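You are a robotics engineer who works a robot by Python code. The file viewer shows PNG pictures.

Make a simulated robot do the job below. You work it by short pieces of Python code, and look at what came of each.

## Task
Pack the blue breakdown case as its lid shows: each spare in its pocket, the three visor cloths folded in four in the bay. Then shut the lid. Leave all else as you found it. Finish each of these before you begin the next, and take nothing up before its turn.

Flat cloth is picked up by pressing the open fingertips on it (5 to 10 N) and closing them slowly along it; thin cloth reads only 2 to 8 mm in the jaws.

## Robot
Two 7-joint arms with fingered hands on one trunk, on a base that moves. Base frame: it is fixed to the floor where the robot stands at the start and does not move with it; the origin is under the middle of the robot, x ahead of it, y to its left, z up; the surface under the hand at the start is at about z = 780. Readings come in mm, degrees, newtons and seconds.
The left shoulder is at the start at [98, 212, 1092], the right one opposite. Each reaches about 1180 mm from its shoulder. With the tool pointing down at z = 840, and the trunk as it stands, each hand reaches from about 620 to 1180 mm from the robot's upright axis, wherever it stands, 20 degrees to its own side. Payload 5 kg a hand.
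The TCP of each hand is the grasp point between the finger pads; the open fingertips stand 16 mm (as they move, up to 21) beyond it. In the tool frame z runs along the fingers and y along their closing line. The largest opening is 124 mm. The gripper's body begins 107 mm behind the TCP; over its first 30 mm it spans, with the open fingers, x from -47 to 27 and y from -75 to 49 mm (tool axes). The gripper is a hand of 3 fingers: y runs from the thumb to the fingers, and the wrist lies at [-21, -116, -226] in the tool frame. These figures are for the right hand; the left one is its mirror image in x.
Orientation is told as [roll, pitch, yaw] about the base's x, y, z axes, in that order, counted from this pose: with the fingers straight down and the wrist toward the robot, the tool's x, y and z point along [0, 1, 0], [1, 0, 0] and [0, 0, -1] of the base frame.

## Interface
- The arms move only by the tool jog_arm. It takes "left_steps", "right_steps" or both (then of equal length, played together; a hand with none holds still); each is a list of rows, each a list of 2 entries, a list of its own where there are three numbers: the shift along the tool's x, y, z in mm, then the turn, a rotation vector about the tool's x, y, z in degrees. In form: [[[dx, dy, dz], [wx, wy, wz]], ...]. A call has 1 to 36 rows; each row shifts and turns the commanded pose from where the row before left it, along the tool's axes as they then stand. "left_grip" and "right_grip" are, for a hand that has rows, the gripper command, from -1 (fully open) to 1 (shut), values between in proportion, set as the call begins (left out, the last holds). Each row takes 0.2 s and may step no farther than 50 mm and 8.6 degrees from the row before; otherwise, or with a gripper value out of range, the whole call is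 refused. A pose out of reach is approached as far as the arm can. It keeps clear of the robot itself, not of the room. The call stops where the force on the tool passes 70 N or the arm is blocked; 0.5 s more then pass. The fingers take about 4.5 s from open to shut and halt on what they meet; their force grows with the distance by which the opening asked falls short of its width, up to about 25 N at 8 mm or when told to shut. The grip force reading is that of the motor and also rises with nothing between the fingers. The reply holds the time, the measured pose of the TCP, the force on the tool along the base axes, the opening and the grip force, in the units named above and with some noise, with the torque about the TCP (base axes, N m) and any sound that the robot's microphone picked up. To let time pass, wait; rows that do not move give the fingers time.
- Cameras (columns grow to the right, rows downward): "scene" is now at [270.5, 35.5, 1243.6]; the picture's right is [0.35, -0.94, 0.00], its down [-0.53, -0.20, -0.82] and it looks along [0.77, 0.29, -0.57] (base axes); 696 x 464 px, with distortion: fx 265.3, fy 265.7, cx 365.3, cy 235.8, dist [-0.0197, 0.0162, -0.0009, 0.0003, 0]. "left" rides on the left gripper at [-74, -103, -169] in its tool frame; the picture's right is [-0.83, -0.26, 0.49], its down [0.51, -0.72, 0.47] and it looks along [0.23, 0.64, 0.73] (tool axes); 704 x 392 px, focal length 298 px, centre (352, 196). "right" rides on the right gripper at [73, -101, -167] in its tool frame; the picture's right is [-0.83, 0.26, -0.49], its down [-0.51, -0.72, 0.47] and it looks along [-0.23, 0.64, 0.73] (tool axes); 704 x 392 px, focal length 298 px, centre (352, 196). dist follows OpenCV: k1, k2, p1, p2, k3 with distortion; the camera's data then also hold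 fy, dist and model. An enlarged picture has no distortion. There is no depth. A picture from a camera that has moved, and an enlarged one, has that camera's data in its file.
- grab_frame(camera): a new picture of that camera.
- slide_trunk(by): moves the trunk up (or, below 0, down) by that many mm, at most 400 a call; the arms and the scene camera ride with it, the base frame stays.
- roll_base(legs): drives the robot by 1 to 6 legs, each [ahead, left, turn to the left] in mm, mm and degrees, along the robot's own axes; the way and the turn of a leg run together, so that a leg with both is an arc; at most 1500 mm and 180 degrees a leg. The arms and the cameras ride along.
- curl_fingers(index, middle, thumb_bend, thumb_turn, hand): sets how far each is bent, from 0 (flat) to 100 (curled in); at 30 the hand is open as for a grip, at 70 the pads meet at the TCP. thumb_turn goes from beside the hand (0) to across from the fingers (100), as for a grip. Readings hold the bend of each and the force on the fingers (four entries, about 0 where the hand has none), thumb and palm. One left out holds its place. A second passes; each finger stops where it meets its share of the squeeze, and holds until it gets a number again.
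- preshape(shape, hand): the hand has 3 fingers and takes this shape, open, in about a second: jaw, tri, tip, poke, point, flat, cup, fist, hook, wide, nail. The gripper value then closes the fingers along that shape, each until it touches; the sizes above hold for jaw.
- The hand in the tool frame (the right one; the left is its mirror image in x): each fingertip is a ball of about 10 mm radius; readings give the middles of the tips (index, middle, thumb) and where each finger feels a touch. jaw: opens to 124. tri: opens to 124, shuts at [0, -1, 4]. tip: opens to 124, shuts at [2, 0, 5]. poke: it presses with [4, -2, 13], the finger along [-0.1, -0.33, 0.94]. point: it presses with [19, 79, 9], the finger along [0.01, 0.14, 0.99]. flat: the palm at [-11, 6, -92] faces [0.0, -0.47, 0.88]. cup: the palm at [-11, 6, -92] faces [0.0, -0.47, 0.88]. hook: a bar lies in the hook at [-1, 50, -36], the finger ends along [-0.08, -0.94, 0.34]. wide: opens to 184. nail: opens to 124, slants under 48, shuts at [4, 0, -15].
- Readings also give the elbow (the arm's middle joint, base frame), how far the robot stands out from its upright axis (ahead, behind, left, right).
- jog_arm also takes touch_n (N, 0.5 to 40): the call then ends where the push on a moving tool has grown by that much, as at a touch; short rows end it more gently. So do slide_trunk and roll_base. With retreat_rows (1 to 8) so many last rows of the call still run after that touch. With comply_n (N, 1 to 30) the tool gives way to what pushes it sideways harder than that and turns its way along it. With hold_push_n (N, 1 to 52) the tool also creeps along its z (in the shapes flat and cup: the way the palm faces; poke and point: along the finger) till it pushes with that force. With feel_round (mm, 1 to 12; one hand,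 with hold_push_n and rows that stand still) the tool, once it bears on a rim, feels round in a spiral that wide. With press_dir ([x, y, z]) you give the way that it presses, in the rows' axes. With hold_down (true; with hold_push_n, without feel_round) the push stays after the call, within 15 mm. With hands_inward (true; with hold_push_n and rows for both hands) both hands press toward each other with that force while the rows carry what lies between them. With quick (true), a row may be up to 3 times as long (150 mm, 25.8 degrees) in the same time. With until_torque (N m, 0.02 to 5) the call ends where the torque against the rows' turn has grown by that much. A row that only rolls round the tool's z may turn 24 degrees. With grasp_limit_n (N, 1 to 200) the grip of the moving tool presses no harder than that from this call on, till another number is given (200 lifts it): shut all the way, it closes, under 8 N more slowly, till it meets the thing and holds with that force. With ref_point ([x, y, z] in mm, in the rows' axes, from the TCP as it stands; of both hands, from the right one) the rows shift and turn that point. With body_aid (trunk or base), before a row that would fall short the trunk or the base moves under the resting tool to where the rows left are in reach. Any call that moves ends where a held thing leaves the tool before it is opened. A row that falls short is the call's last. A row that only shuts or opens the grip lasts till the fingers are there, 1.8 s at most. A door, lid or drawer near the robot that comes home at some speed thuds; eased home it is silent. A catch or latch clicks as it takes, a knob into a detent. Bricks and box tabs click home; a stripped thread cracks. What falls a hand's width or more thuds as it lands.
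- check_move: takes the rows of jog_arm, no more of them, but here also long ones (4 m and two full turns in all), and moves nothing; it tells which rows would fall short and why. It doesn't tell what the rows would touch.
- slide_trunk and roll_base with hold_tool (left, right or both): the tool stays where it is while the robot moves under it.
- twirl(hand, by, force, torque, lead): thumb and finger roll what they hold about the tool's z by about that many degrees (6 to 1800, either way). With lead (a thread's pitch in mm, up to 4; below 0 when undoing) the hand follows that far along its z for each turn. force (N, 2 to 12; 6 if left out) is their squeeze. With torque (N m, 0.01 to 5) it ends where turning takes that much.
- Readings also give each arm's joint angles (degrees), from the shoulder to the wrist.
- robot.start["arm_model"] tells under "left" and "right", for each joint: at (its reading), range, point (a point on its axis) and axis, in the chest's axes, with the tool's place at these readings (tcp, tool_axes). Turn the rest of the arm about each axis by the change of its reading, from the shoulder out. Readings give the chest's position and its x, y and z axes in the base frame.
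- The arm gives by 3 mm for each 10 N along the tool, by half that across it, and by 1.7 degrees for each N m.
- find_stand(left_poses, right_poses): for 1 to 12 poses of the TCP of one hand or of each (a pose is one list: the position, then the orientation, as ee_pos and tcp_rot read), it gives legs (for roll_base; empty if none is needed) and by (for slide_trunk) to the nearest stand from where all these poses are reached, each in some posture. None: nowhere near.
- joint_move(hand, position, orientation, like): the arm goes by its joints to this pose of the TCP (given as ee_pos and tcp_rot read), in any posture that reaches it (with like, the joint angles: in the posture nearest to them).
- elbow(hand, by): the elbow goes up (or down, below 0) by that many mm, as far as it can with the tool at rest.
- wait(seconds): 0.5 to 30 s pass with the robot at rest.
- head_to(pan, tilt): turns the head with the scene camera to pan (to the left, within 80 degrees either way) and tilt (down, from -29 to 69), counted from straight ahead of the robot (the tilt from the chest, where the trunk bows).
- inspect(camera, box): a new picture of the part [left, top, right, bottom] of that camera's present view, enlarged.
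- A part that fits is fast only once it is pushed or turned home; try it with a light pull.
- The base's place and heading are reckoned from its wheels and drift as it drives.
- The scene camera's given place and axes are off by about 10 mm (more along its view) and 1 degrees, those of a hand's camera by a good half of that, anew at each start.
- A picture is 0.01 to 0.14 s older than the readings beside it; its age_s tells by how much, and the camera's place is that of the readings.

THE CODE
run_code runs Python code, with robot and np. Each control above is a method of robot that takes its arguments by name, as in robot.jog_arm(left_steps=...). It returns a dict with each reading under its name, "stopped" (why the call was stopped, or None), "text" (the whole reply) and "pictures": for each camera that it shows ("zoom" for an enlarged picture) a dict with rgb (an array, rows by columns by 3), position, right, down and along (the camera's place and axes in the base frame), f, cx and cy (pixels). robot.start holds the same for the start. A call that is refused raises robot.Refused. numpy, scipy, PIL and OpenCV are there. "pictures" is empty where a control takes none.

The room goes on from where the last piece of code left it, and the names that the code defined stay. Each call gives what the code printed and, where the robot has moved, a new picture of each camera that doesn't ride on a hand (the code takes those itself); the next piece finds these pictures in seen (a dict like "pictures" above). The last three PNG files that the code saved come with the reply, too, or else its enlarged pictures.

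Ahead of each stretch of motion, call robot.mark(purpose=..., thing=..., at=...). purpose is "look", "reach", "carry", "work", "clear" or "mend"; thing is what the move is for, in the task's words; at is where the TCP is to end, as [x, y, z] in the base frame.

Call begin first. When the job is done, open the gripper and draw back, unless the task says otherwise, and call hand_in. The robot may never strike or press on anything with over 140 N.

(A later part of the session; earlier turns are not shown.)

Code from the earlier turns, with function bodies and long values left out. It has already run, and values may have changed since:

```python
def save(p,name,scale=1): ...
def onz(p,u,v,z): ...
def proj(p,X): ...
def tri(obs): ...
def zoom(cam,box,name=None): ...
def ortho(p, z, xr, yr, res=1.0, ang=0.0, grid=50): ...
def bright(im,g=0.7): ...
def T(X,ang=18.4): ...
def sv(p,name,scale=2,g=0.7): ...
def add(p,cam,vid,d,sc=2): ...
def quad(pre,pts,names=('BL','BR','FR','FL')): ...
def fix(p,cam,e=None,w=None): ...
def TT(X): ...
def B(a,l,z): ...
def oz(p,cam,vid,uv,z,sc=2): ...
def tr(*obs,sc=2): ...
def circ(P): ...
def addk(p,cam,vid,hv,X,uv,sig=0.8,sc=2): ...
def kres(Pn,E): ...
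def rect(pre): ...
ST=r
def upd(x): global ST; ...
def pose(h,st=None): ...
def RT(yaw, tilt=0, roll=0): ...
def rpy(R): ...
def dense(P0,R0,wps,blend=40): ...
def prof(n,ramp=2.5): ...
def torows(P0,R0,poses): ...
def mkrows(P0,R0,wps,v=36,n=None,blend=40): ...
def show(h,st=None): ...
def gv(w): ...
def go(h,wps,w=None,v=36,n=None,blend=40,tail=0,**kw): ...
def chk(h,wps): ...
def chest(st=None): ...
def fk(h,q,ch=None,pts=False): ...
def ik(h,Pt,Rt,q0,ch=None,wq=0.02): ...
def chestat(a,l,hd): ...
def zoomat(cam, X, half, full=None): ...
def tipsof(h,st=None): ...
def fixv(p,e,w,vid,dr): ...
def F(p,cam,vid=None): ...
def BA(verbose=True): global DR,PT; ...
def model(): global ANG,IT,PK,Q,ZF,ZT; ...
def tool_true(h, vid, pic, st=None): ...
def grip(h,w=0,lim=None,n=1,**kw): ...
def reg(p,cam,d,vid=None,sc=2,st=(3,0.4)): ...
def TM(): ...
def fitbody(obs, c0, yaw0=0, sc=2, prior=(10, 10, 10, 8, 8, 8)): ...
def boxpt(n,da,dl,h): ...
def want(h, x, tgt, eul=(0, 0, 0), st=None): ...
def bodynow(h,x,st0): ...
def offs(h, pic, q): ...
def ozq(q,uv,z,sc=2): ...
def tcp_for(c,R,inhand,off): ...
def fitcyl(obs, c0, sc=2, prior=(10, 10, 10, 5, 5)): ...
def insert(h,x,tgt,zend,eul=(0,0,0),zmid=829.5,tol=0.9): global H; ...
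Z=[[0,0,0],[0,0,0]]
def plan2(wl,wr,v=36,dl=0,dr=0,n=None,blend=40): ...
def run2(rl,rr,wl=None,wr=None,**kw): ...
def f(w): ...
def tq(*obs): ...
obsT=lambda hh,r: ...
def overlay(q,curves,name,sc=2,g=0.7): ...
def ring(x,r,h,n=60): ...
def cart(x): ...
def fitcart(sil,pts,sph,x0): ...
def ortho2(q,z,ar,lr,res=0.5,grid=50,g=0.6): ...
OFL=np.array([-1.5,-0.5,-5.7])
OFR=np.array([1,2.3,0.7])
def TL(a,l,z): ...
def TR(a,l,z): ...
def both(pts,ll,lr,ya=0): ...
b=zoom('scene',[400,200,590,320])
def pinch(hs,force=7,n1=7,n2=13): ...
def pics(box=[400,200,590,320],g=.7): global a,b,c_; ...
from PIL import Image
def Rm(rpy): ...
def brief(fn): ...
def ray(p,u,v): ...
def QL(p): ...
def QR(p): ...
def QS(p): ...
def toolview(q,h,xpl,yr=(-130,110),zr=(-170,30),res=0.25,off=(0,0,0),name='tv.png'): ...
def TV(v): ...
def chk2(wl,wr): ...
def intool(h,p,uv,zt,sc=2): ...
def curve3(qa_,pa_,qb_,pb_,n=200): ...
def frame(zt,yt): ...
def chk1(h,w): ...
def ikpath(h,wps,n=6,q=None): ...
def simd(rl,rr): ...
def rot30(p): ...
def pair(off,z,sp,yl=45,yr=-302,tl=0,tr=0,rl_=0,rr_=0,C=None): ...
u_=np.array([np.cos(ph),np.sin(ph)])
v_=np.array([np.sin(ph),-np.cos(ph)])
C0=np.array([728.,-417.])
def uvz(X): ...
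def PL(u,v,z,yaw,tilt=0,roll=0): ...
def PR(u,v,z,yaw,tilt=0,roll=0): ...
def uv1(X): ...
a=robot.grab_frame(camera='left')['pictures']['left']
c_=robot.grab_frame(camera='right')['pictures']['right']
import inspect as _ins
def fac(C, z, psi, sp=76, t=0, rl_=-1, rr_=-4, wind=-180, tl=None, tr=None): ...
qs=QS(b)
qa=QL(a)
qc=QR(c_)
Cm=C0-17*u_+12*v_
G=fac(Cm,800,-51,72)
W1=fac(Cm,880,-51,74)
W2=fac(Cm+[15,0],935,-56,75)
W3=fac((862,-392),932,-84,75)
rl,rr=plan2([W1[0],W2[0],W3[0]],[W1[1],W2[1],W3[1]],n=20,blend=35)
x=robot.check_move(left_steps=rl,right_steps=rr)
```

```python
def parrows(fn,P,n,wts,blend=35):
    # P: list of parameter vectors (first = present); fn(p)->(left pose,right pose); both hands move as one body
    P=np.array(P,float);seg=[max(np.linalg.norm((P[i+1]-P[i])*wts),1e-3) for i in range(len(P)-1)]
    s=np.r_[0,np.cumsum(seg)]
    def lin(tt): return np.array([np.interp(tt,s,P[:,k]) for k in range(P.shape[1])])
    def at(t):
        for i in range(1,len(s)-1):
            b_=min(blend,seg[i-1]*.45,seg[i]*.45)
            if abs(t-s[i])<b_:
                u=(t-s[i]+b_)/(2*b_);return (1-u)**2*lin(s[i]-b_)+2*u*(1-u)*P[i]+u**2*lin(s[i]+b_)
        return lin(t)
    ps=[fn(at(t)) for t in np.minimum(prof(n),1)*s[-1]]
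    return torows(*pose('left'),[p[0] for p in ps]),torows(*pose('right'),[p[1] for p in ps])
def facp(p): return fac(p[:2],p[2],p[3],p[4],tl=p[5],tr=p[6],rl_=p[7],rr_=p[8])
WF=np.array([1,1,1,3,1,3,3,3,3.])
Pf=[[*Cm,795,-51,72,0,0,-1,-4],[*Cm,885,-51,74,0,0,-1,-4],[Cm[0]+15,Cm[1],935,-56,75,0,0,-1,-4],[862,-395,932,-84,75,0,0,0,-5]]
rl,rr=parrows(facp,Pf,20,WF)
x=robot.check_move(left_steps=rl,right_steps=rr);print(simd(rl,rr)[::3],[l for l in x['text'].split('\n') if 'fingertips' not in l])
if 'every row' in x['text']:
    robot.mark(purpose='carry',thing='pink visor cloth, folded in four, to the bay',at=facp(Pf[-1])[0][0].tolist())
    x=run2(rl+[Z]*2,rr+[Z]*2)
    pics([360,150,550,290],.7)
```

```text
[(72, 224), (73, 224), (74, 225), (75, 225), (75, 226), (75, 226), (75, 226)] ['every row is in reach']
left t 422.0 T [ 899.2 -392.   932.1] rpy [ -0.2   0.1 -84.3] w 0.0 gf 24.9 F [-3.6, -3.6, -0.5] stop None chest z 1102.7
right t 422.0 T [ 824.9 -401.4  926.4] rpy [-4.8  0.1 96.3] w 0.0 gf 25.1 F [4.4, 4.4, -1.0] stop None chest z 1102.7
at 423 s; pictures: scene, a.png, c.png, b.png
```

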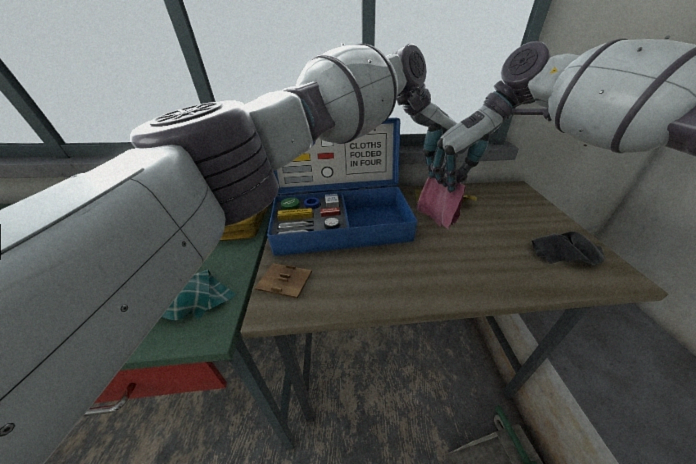

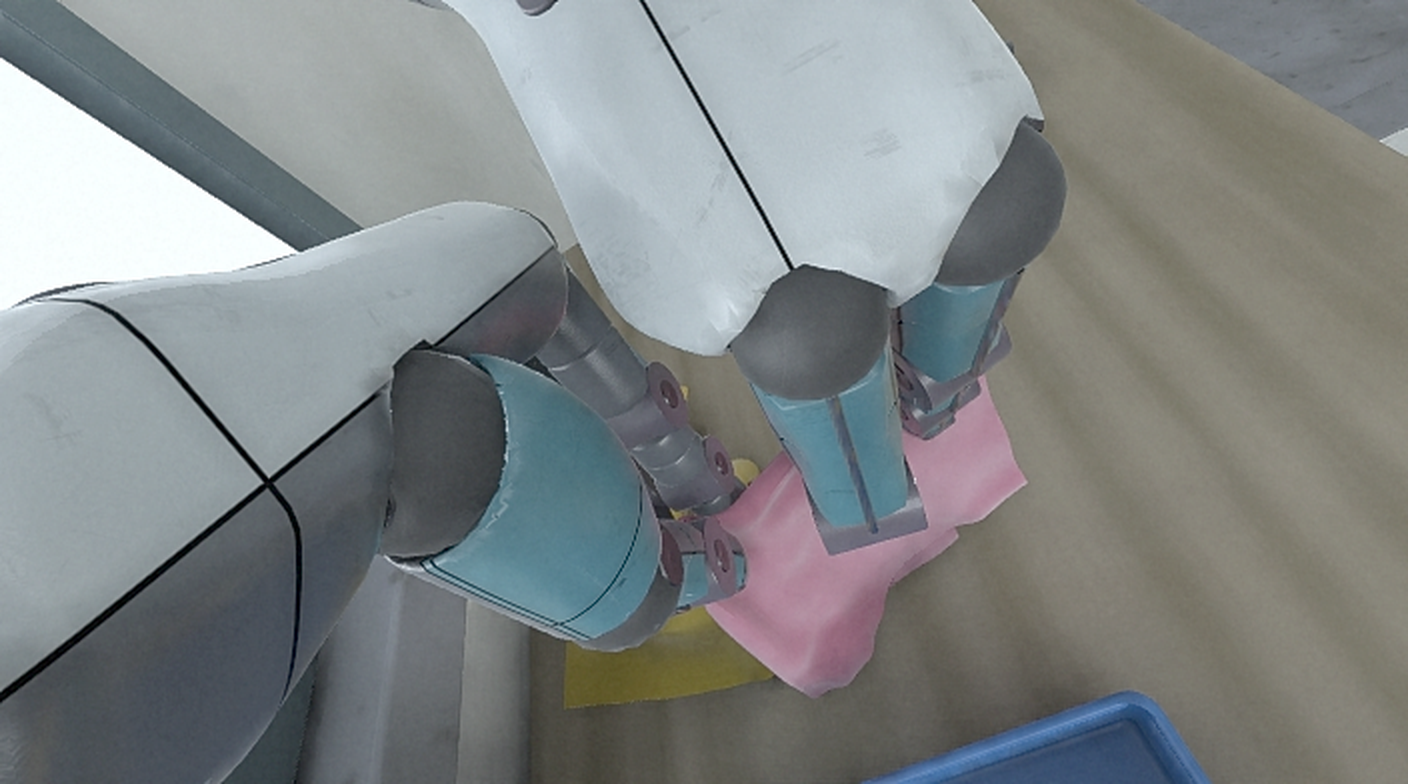

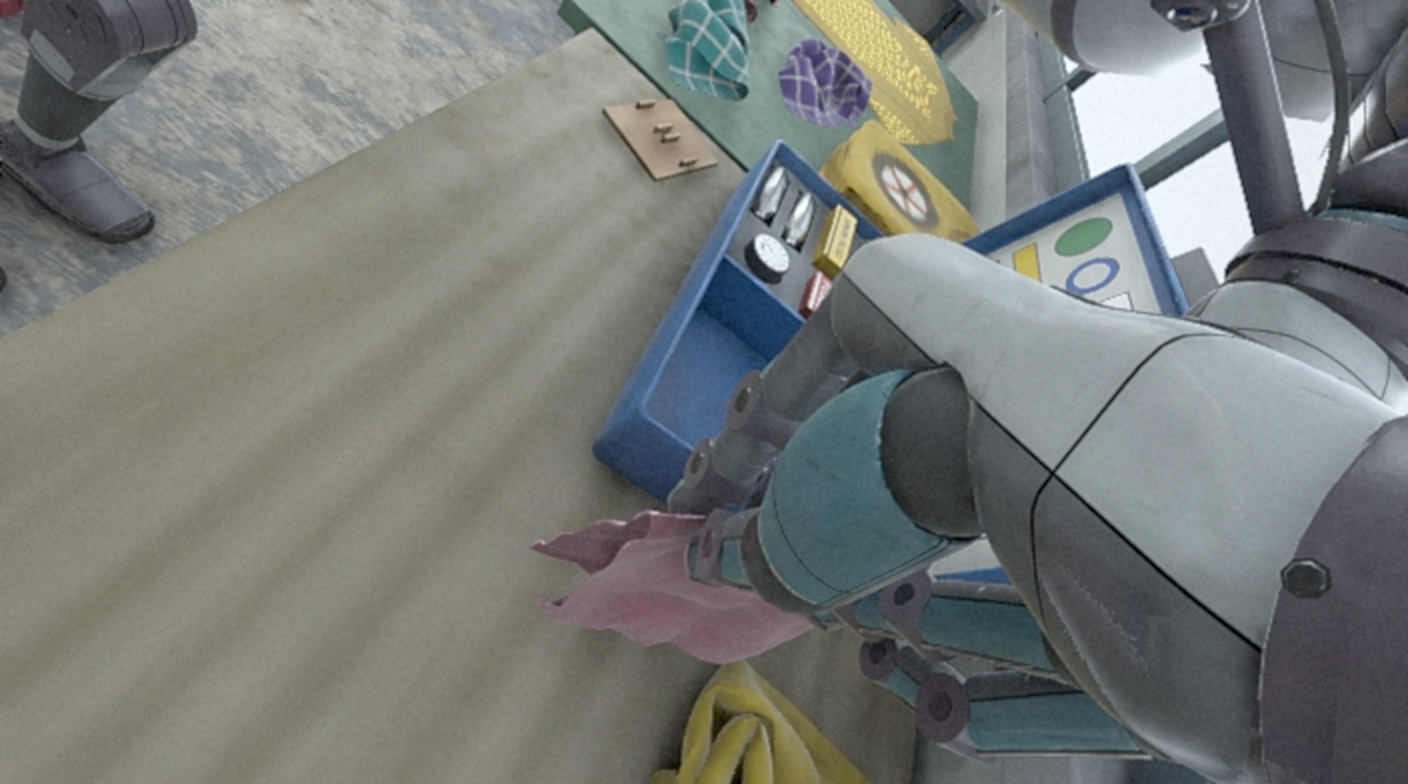

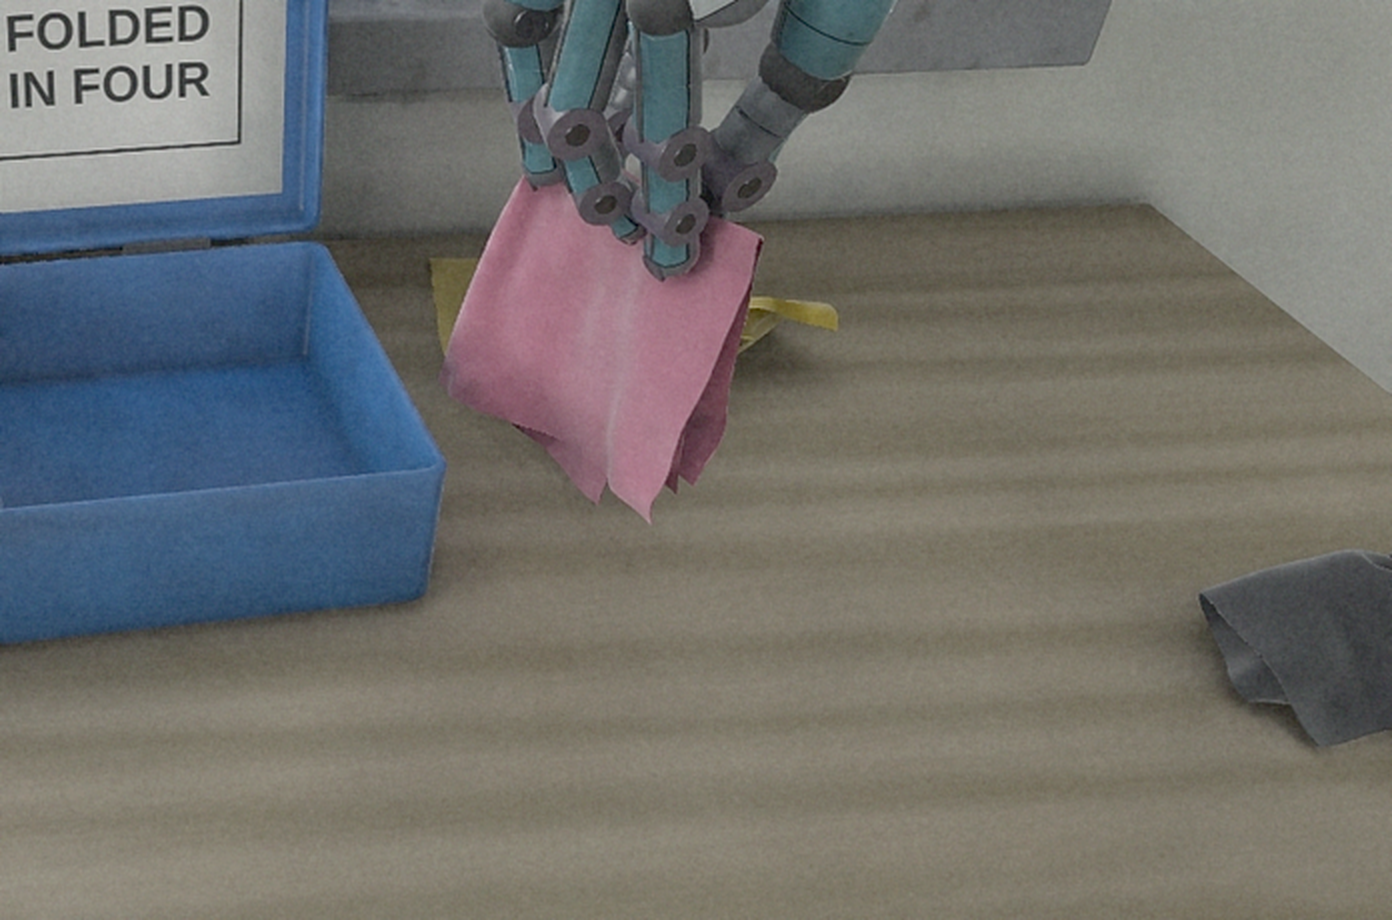

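```python
qs=QS(b);qa=QL(a);qc=QR(c_)
zb=zoom('scene',[250,100,440,226]);sv(zb,'z.png',2,.7);qz=QS(zb)
print('FR top',ozq(qs,(443,463),843),'BR top',ozq(qs,(325,243),843),'FR bottom',ozq(qs,(427,597),779))
print('FR from L',ozq(qa,(1135,690),843),'FL from R',ozq(qc,(779,141),843),'FR bottom from R',ozq(qc,(594,450),779))
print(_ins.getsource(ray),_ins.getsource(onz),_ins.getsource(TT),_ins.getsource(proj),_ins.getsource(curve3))
```

```text
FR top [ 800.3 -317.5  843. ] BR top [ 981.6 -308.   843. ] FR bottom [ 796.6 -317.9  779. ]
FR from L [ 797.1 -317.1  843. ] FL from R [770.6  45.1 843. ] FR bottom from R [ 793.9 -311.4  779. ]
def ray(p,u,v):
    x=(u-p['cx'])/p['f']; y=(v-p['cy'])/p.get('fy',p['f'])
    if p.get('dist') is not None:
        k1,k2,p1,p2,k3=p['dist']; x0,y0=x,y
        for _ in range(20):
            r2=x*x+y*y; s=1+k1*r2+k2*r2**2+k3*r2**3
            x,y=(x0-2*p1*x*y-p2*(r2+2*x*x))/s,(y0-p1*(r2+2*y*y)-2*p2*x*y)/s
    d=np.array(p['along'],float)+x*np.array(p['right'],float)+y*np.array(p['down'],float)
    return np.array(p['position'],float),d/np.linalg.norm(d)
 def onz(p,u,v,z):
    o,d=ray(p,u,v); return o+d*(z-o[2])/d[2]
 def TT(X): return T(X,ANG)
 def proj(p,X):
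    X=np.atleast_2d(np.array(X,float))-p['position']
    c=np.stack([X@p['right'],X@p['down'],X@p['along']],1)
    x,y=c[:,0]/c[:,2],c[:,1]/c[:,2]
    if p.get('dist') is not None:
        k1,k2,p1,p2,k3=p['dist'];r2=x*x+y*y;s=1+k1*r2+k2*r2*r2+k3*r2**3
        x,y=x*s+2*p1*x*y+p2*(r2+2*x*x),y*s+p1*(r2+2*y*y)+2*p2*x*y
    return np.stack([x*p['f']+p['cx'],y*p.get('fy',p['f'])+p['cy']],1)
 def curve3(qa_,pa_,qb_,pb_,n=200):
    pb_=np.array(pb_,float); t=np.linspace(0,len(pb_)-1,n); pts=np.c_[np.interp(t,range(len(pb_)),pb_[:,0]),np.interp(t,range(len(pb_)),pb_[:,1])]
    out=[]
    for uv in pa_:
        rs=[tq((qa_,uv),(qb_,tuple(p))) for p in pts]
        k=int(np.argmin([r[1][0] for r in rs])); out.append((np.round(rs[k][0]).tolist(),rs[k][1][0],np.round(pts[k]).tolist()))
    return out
at 423 s; pictures: z.png
```

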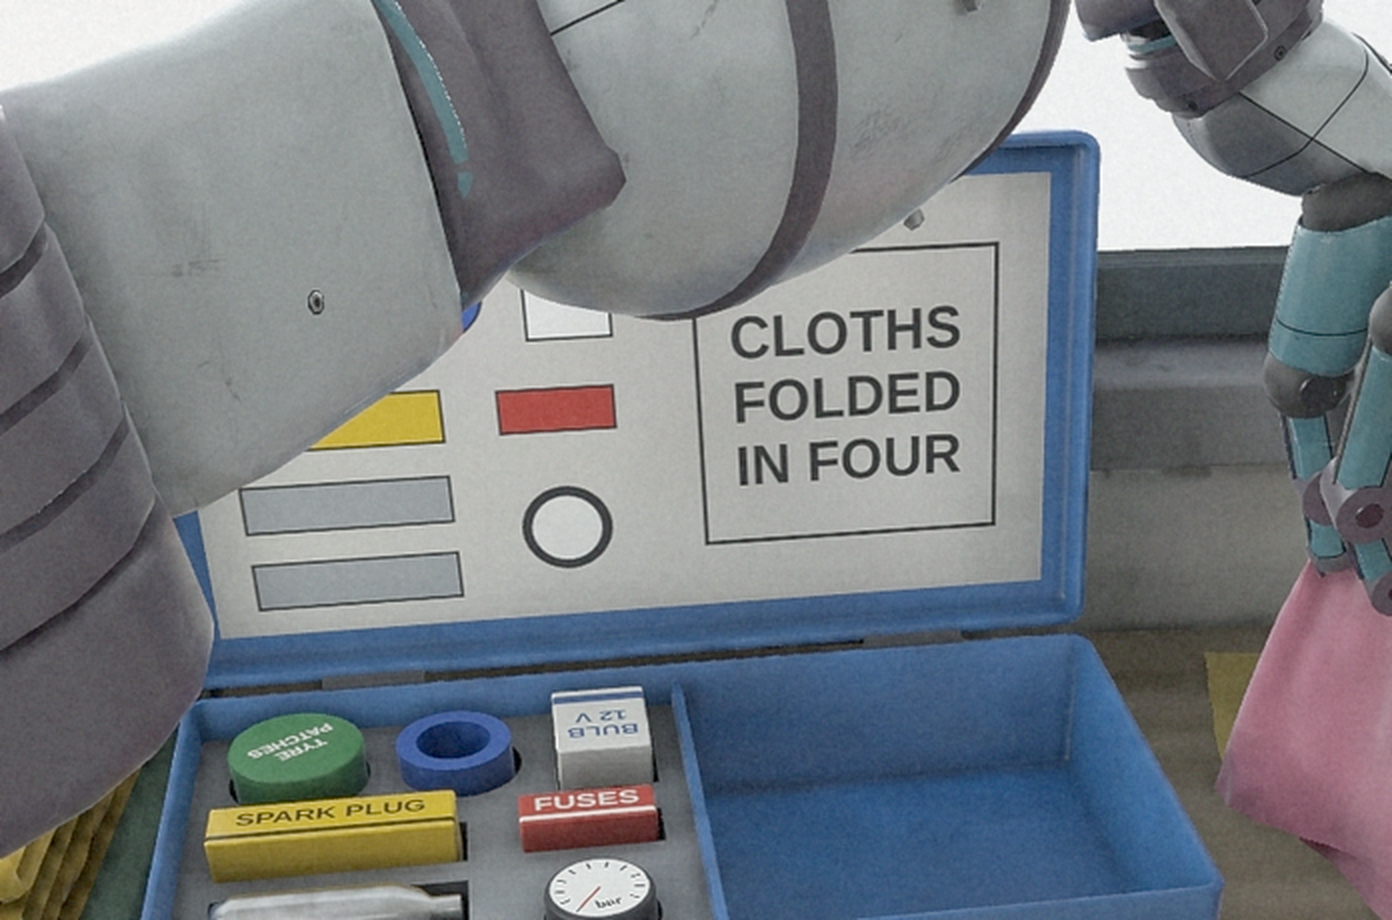

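```python
def alongT(q,uv,sc=2):
    o,d=ray(q,(uv[0]+.5)/sc,(uv[1]+.5)/sc);o1=np.array(TT(o),float);o2=np.array(TT(o+d*1000),float);return o1,(o2-o1)/1000
for nm,q,uv in [('TR',qz,(1093,133)),('TL',qc,(1130,165))]:
    o,d=alongT(q,uv)
    for aa in (975,990,1005,1020,1035): print(nm,np.round(o+d*(aa-o[0])/d[0]))
print('tail corner top layer',tq((qs,(650,523)),(qa,(1027,482))),tq((qs,(650,523)),(qc,(531,547))))
print('tail bottom layer',tq((qs,(598,502)),(qa,(957,537))))
print('tail crease',tq((qs,(442,378)),(qa,(812,697))))
print('top front',tq((qs,(763,240)),(qc,(645,512))))
```

```text
TR [ 975. -292. 1044.]
TR [ 990. -295. 1040.]
TR [1005. -299. 1037.]
TR [1020. -302. 1033.]
TR [1035. -305. 1029.]
TL [ 975.    3. 1035.]
TL [ 990.   37. 1031.]
TL [1005.   71. 1027.]
TL [1020.  105. 1022.]
TL [1035.  139. 1018.]
tail corner top layer (array([ 790. , -402.1,  815.4]), [0.1, 0.1]) (array([ 788.2, -400.9,  816.9]), [0.1, 0.1])
tail bottom layer (array([ 827.2, -396.1,  798.9]), [0.1, 0.1])
tail crease (array([ 914.1, -349.9,  808.4]), [0.8, 0.8])
top front (array([ 794.4, -420.2,  936.8]), [0.4, 0.4])
at 423 s; pictures: none, as the robot has not moved
```

```python
Pf=[[862,-395,930,-84,74,0,0,0,-5],[880,-350,897,-87,72,-2,2,2,-6],[883,-290,880,-87,72,-7,7,3,-7],[882,-215,866,-87,72,-14,14,3,-7],[881,-179,850,-87,72,-18,18,3,-7]]
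rl,rr=parrows(facp,Pf,18,WF,25)
x=robot.check_move(left_steps=rl,right_steps=rr);print(simd(rl,rr)[::3],[l for l in x['text'].split('\n') if 'fingertips' not in l])
if 'every row' in x['text']:
    robot.mark(purpose='carry',thing='pink visor cloth, folded in four, into the bay',at=facp(Pf[-1])[0][0].tolist())
    x=run2(rl,rr)
    pics([320,160,460,253],.6)
```

```text
[(74, 226), (73, 225), (72, 224), (72, 225), (72, 225), (72, 225)] ['every row is in reach']
left t 426.6 T [ 919.6 -176.9  854.8] rpy [  3.4  17.6 -86.7] w 0.0 gf 24.6 F [-2.4, -3.1, -0.8] stop None chest z 1102.1
right t 426.6 T [ 844.8 -183.7  849.4] rpy [ -7.2 -17.9  93. ] w 0.0 gf 24.6 F [3.5, 3.8, -0.9] stop None chest z 1102.1
at 427 s; pictures: scene, a.png, c.png, b.png
```

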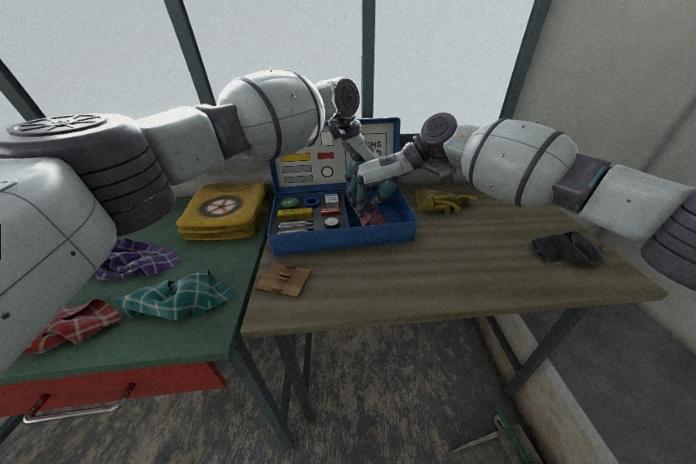

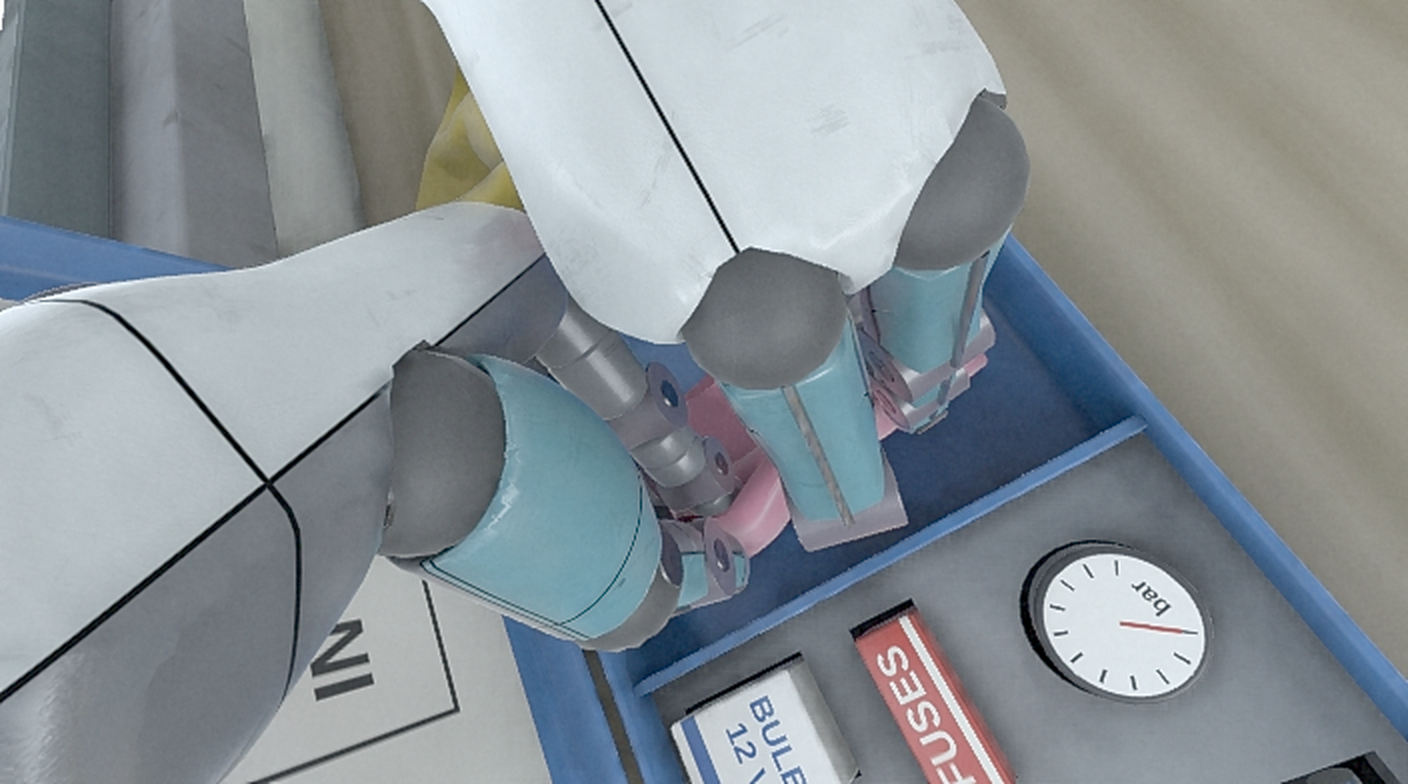

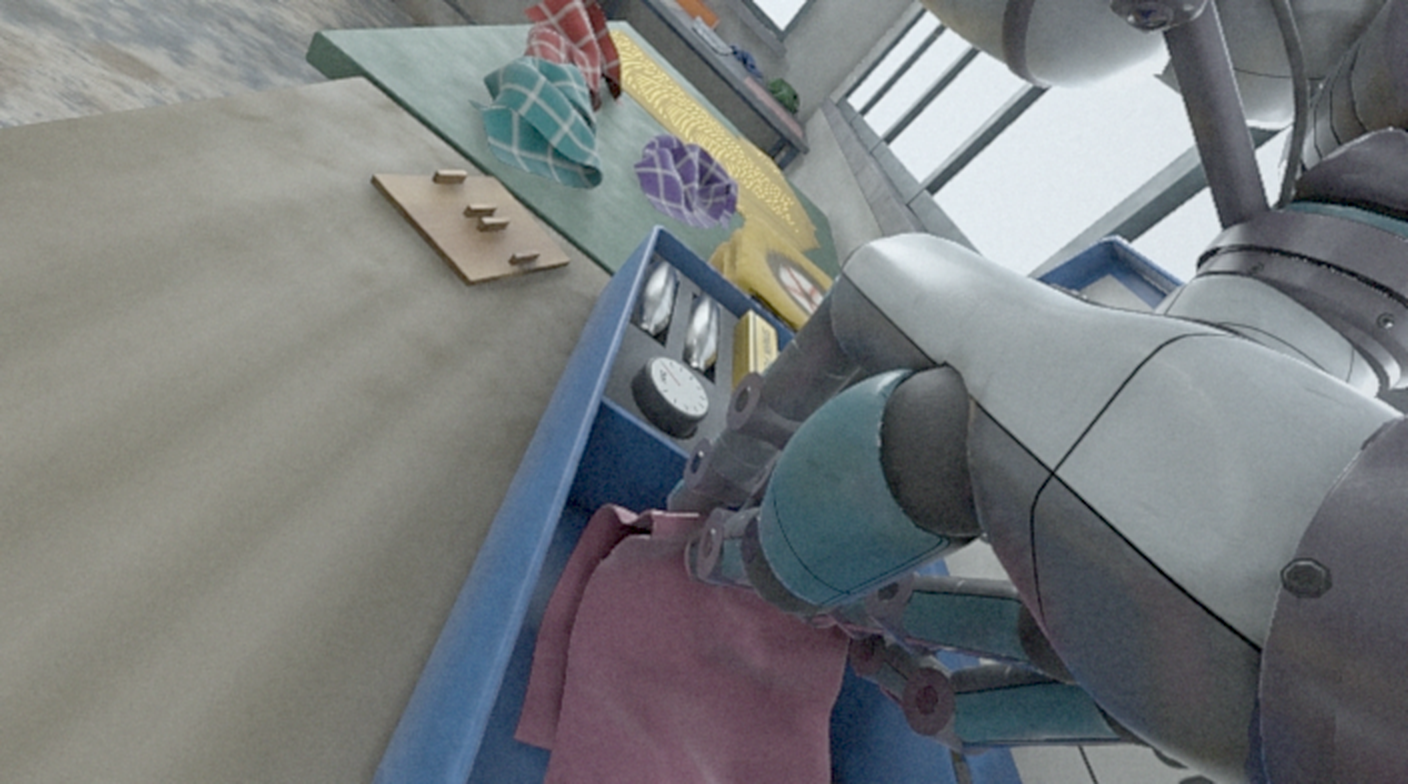

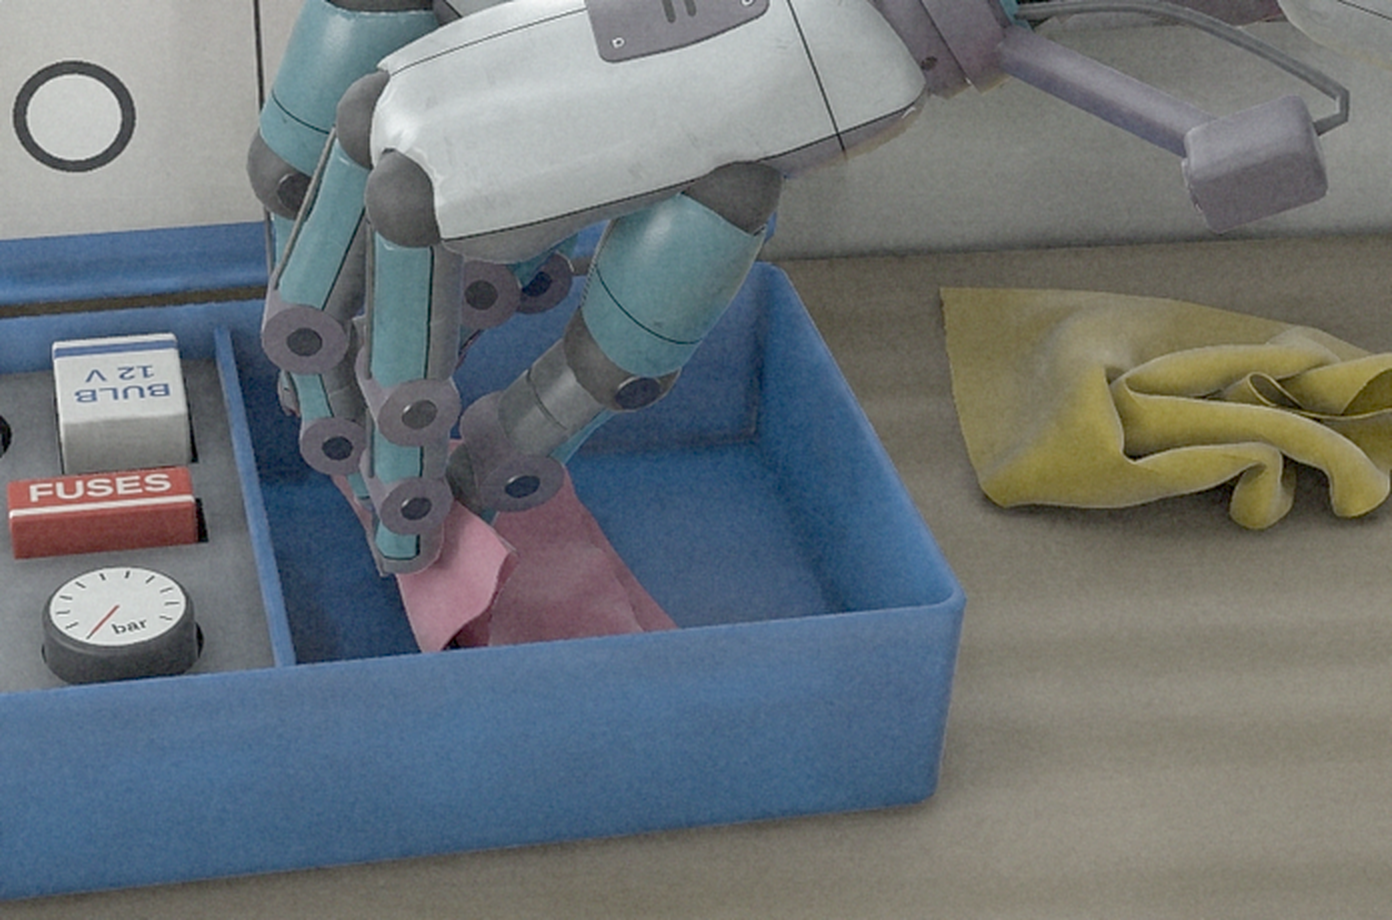

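```python
qs=QS(b);qa=QL(a);qc=QR(c_)
print('tail',ozq(qs,(675,628),787),ozq(qs,(565,470),790),ozq(qs,(640,628),789))
print('bottom corner',ozq(qc,(517,738),785),ozq(qc,(550,750),785),ozq(qc,(548,782),787),ozq(qc,(830,780),790))
print('rear corner L',ozq(qa,(708,377),788),ozq(qa,(690,398),788))
print('divider',ozq(qa,(1143,425),838),ozq(qa,(640,688),838),ozq(qs,(283,665),838),ozq(qs,(222,335),838))
print('floor corner BR',ozq(qs,(755,440),783))
for h in ('left','right'):
    P_,R_=pose(h);print(h,[TT(P_+R_@np.array(t_))+(OFL if h=='left' else OFR) for t_ in ST[h+'_fingertips']])
z1=zoom('right',[230,230,450,392]);sv(z1,'z.png',2,.5)
```

```text
tail [ 870.9 -258.5  787. ] [ 953.7 -237.7  790. ] [ 869.1 -247.9  789. ]
bottom corner [ 823.5 -246.5  785. ] [ 835.5 -245.2  785. ] [ 837.2 -254.7  787. ] [ 962.  -206.8  790. ]
rear corner L [ 912.6 -246.6  788. ] [ 925.1 -242.2  788. ]
divider [ 788.7 -144.3  838. ] [ 967.9 -134.7  838. ] [ 794.7 -143.6  838. ] [ 963.4 -133.8  838. ]
floor corner BR [ 976.6 -302.7  783. ]
left [array([ 907.4, -179.9,  842.6]), array([ 932.9, -175.3,  846.7]), array([ 916.3, -163.5,  849.1])]
right [array([ 835.7, -177. ,  844.4]), array([ 862.9, -174.4,  848.3]), array([ 849.4, -191. ,  843.3])]
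at 427 s; pictures: z.png
```

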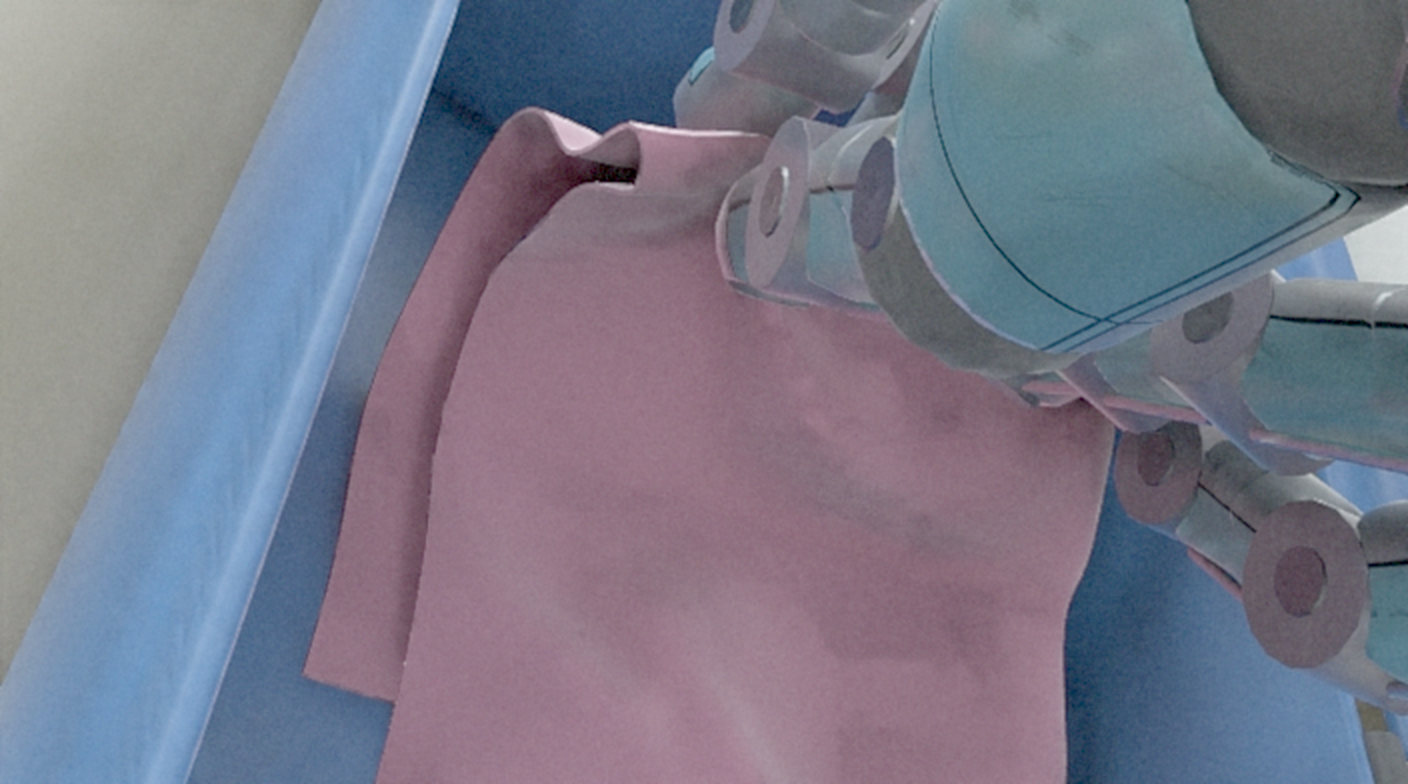

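```python
Pf=[[881,-179,849,-87,72,-18,18,3,-7],[880,-205,915,-87,72,-8,8,2,-6],[878,-270,972,-87,72,0,0,1,-5],[876,-368,962,-87,72,0,0,1,-5],[877,-362,915,-87,72,0,0,1,-5],[879,-298,878,-87,72,-2,2,1,-5],[879,-250,843,-87,72,-6,6,1,-5],[879,-216,820,-87,72,-12,12,1,-5],[878,-188,815,-87,72,-17,17,1,-5]]
rl,rr=parrows(facp,Pf,34,WF,28)
x=robot.check_move(left_steps=rl,right_steps=rr);print(simd(rl,rr)[::3],max(np.linalg.norm(r[0]) for r in rl),[l for l in x['text'].split('\n') if 'fingertips' not in l])
if 'every row' in x['text']:
    robot.mark(purpose='mend',thing='pink visor cloth: lay it again with its tail at the right wall of the bay',at=facp(Pf[-1])[0][0].tolist())
    x=run2(rl,rr)
    pics([320,160,460,253],.6)
```

```text
[(72, 225), (72, 225), (72, 225), (72, 224), (72, 224), (72, 224), (72, 224), (72, 224), (72, 224), (72, 225), (72, 225), (72, 225)] 17.142651632696737 ['every row is in reach']
left t 433.9 T [ 915.6 -185.   820.4] rpy [  0.9  17.  -87.1] w 0.0 gf 25.2 F [-2.3, -2.6, -1.2] stop None chest z 1103.4
right t 433.9 T [ 841.2 -192.6  814.4] rpy [ -4.8 -17.   92.7] w 0.0 gf 25.4 F [3.0, 3.7, -0.6] stop None chest z 1103.4
at 434 s; pictures: scene, a.png, c.png, b.png
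```

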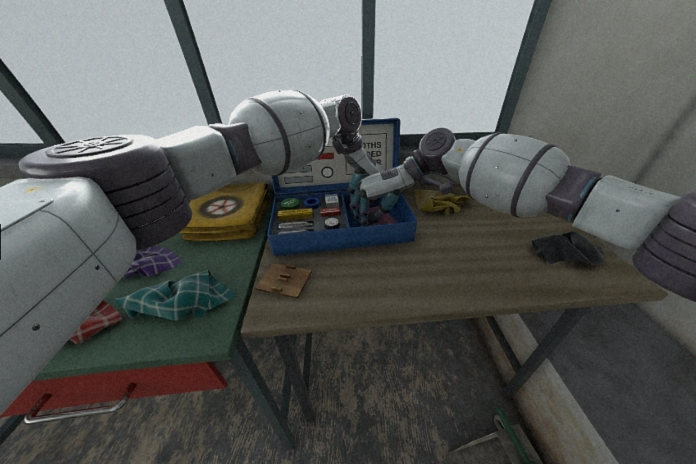

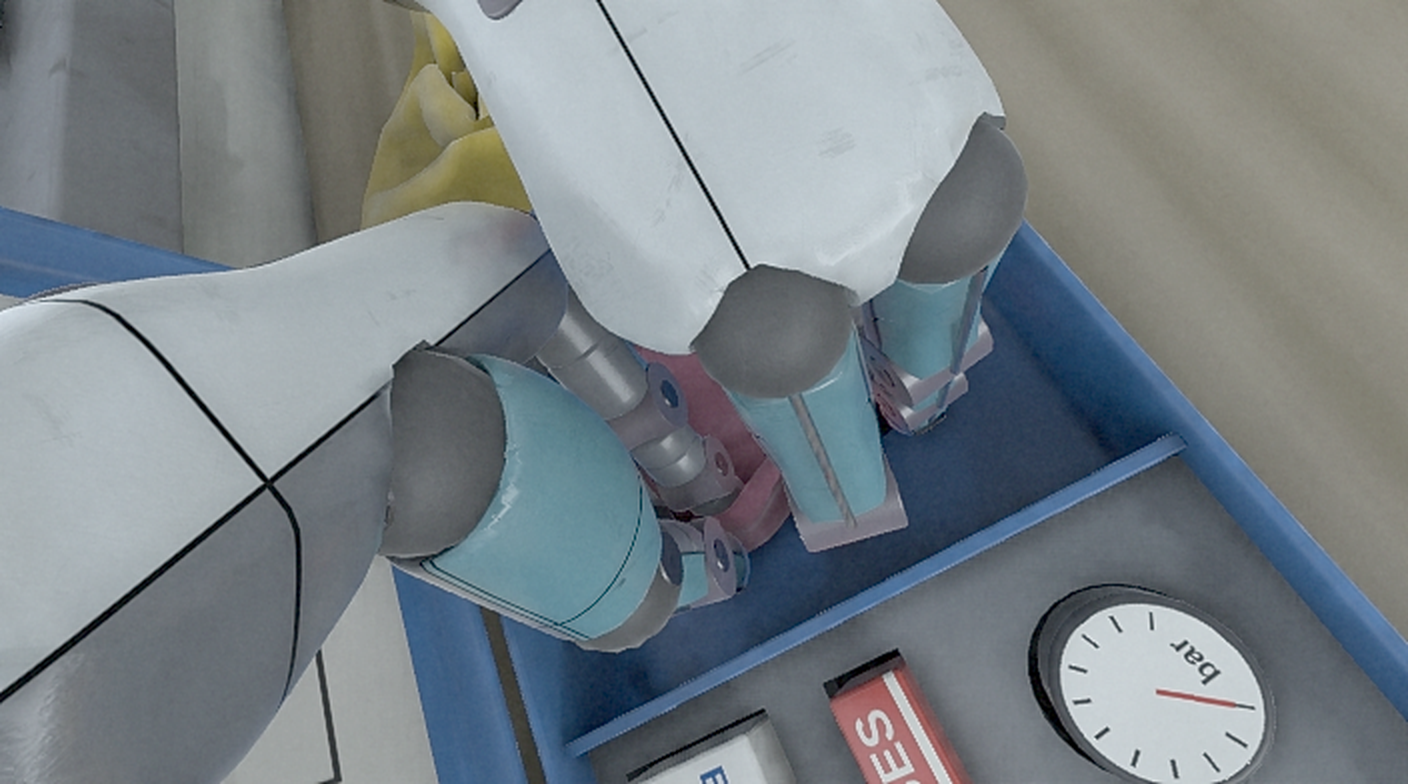

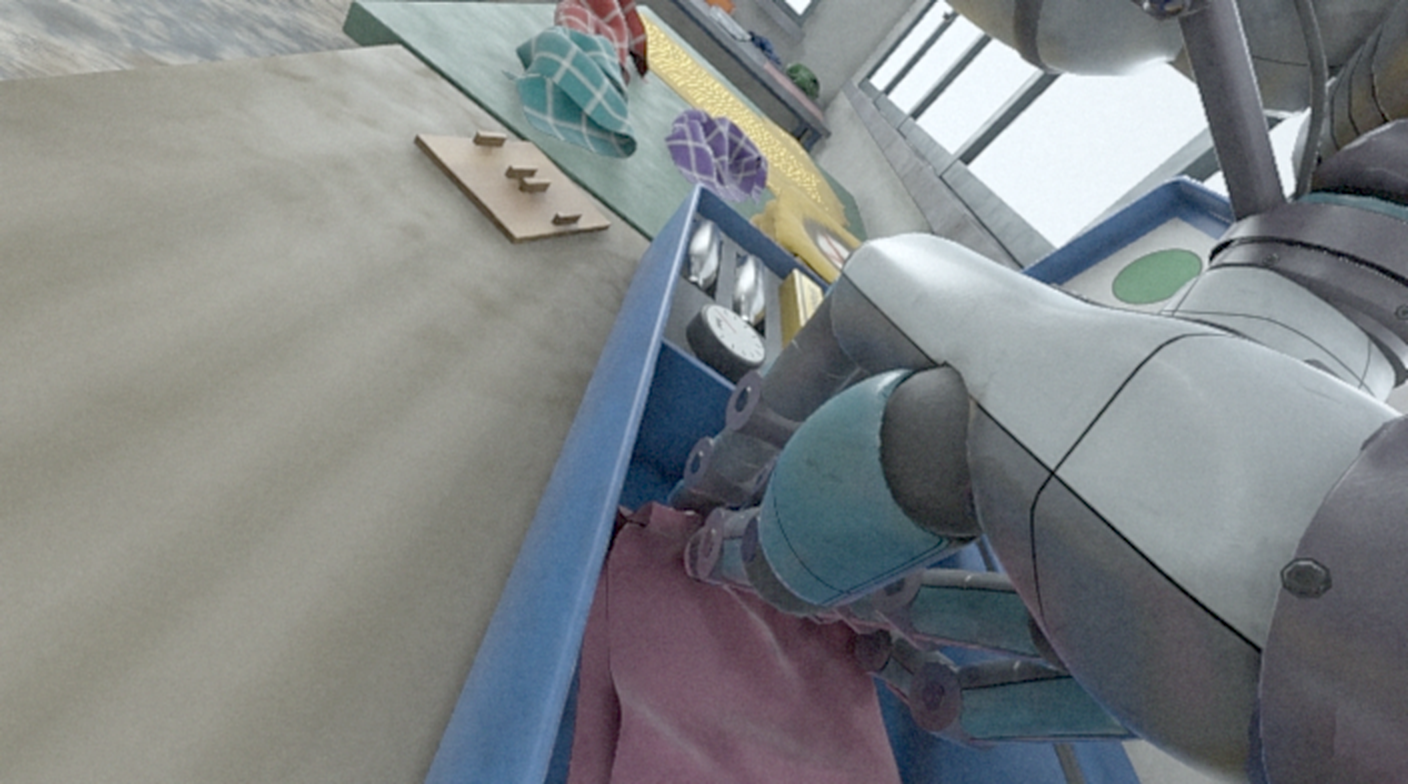

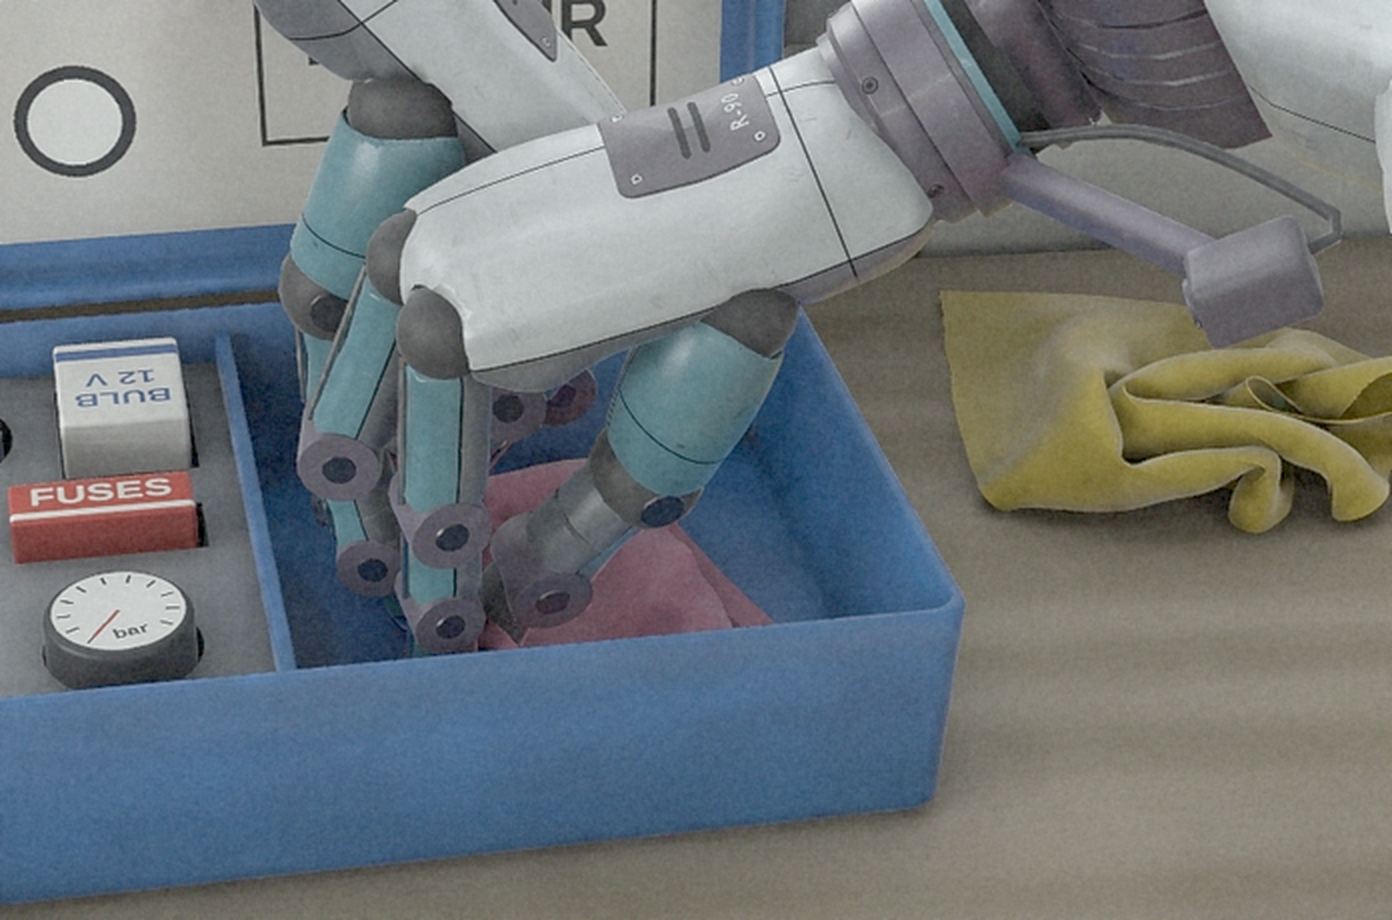

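```python
robot.mark(purpose='clear',thing='pink visor cloth in the bay',at=facp([878,-180,915,-87,78,-10,10,1,-5])[0][0].tolist())
Pf=[[878,-188,815,-87,72,-17,17,1,-5],[878,-184,819,-87,72,-17,17,1,-5]]
rl,rr=parrows(facp,Pf,6,WF,28)
x=run2(rl,rr,24,24)
Pf=[[878,-184,819,-87,72,-17,17,1,-5],[878,-180,840,-87,72,-17,17,1,-5],[876,-176,865,-87,74,-17,17,1,-5],[862,-190,935,-87,84,-10,10,1,-5]]
rl,rr=parrows(facp,Pf,10,WF,15)
x=run2(rl,rr)
pics([320,160,460,253],.6)
```

```text
left t 436.4 T [ 916.7 -181.   825.4] rpy [  0.9  17.2 -87.1] w 23.4 gf 0.1 F [0.4, 0.6, -0.2] stop None chest z 1103.4
right t 436.4 T [ 841.4 -189.5  816.9] rpy [ -5.3 -16.9  92.8] w 24.5 gf 0.1 F [1.2, -2.8, -1.6] stop None chest z 1103.4
left t 438.8 T [ 905.  -186.4  940.9] rpy [  1.    9.9 -87.2] w 23.4 gf 0.1 F [0.5, 0.7, -0.1] stop None chest z 1102.9
right t 438.8 T [ 818.9 -193.7  934.1] rpy [ -4.6 -10.1  92.9] w 25.1 gf 0.1 F [0.7, 0.6, -1.1] stop None chest z 1102.9
at 439 s; pictures: scene, a.png, c.png, b.png
```

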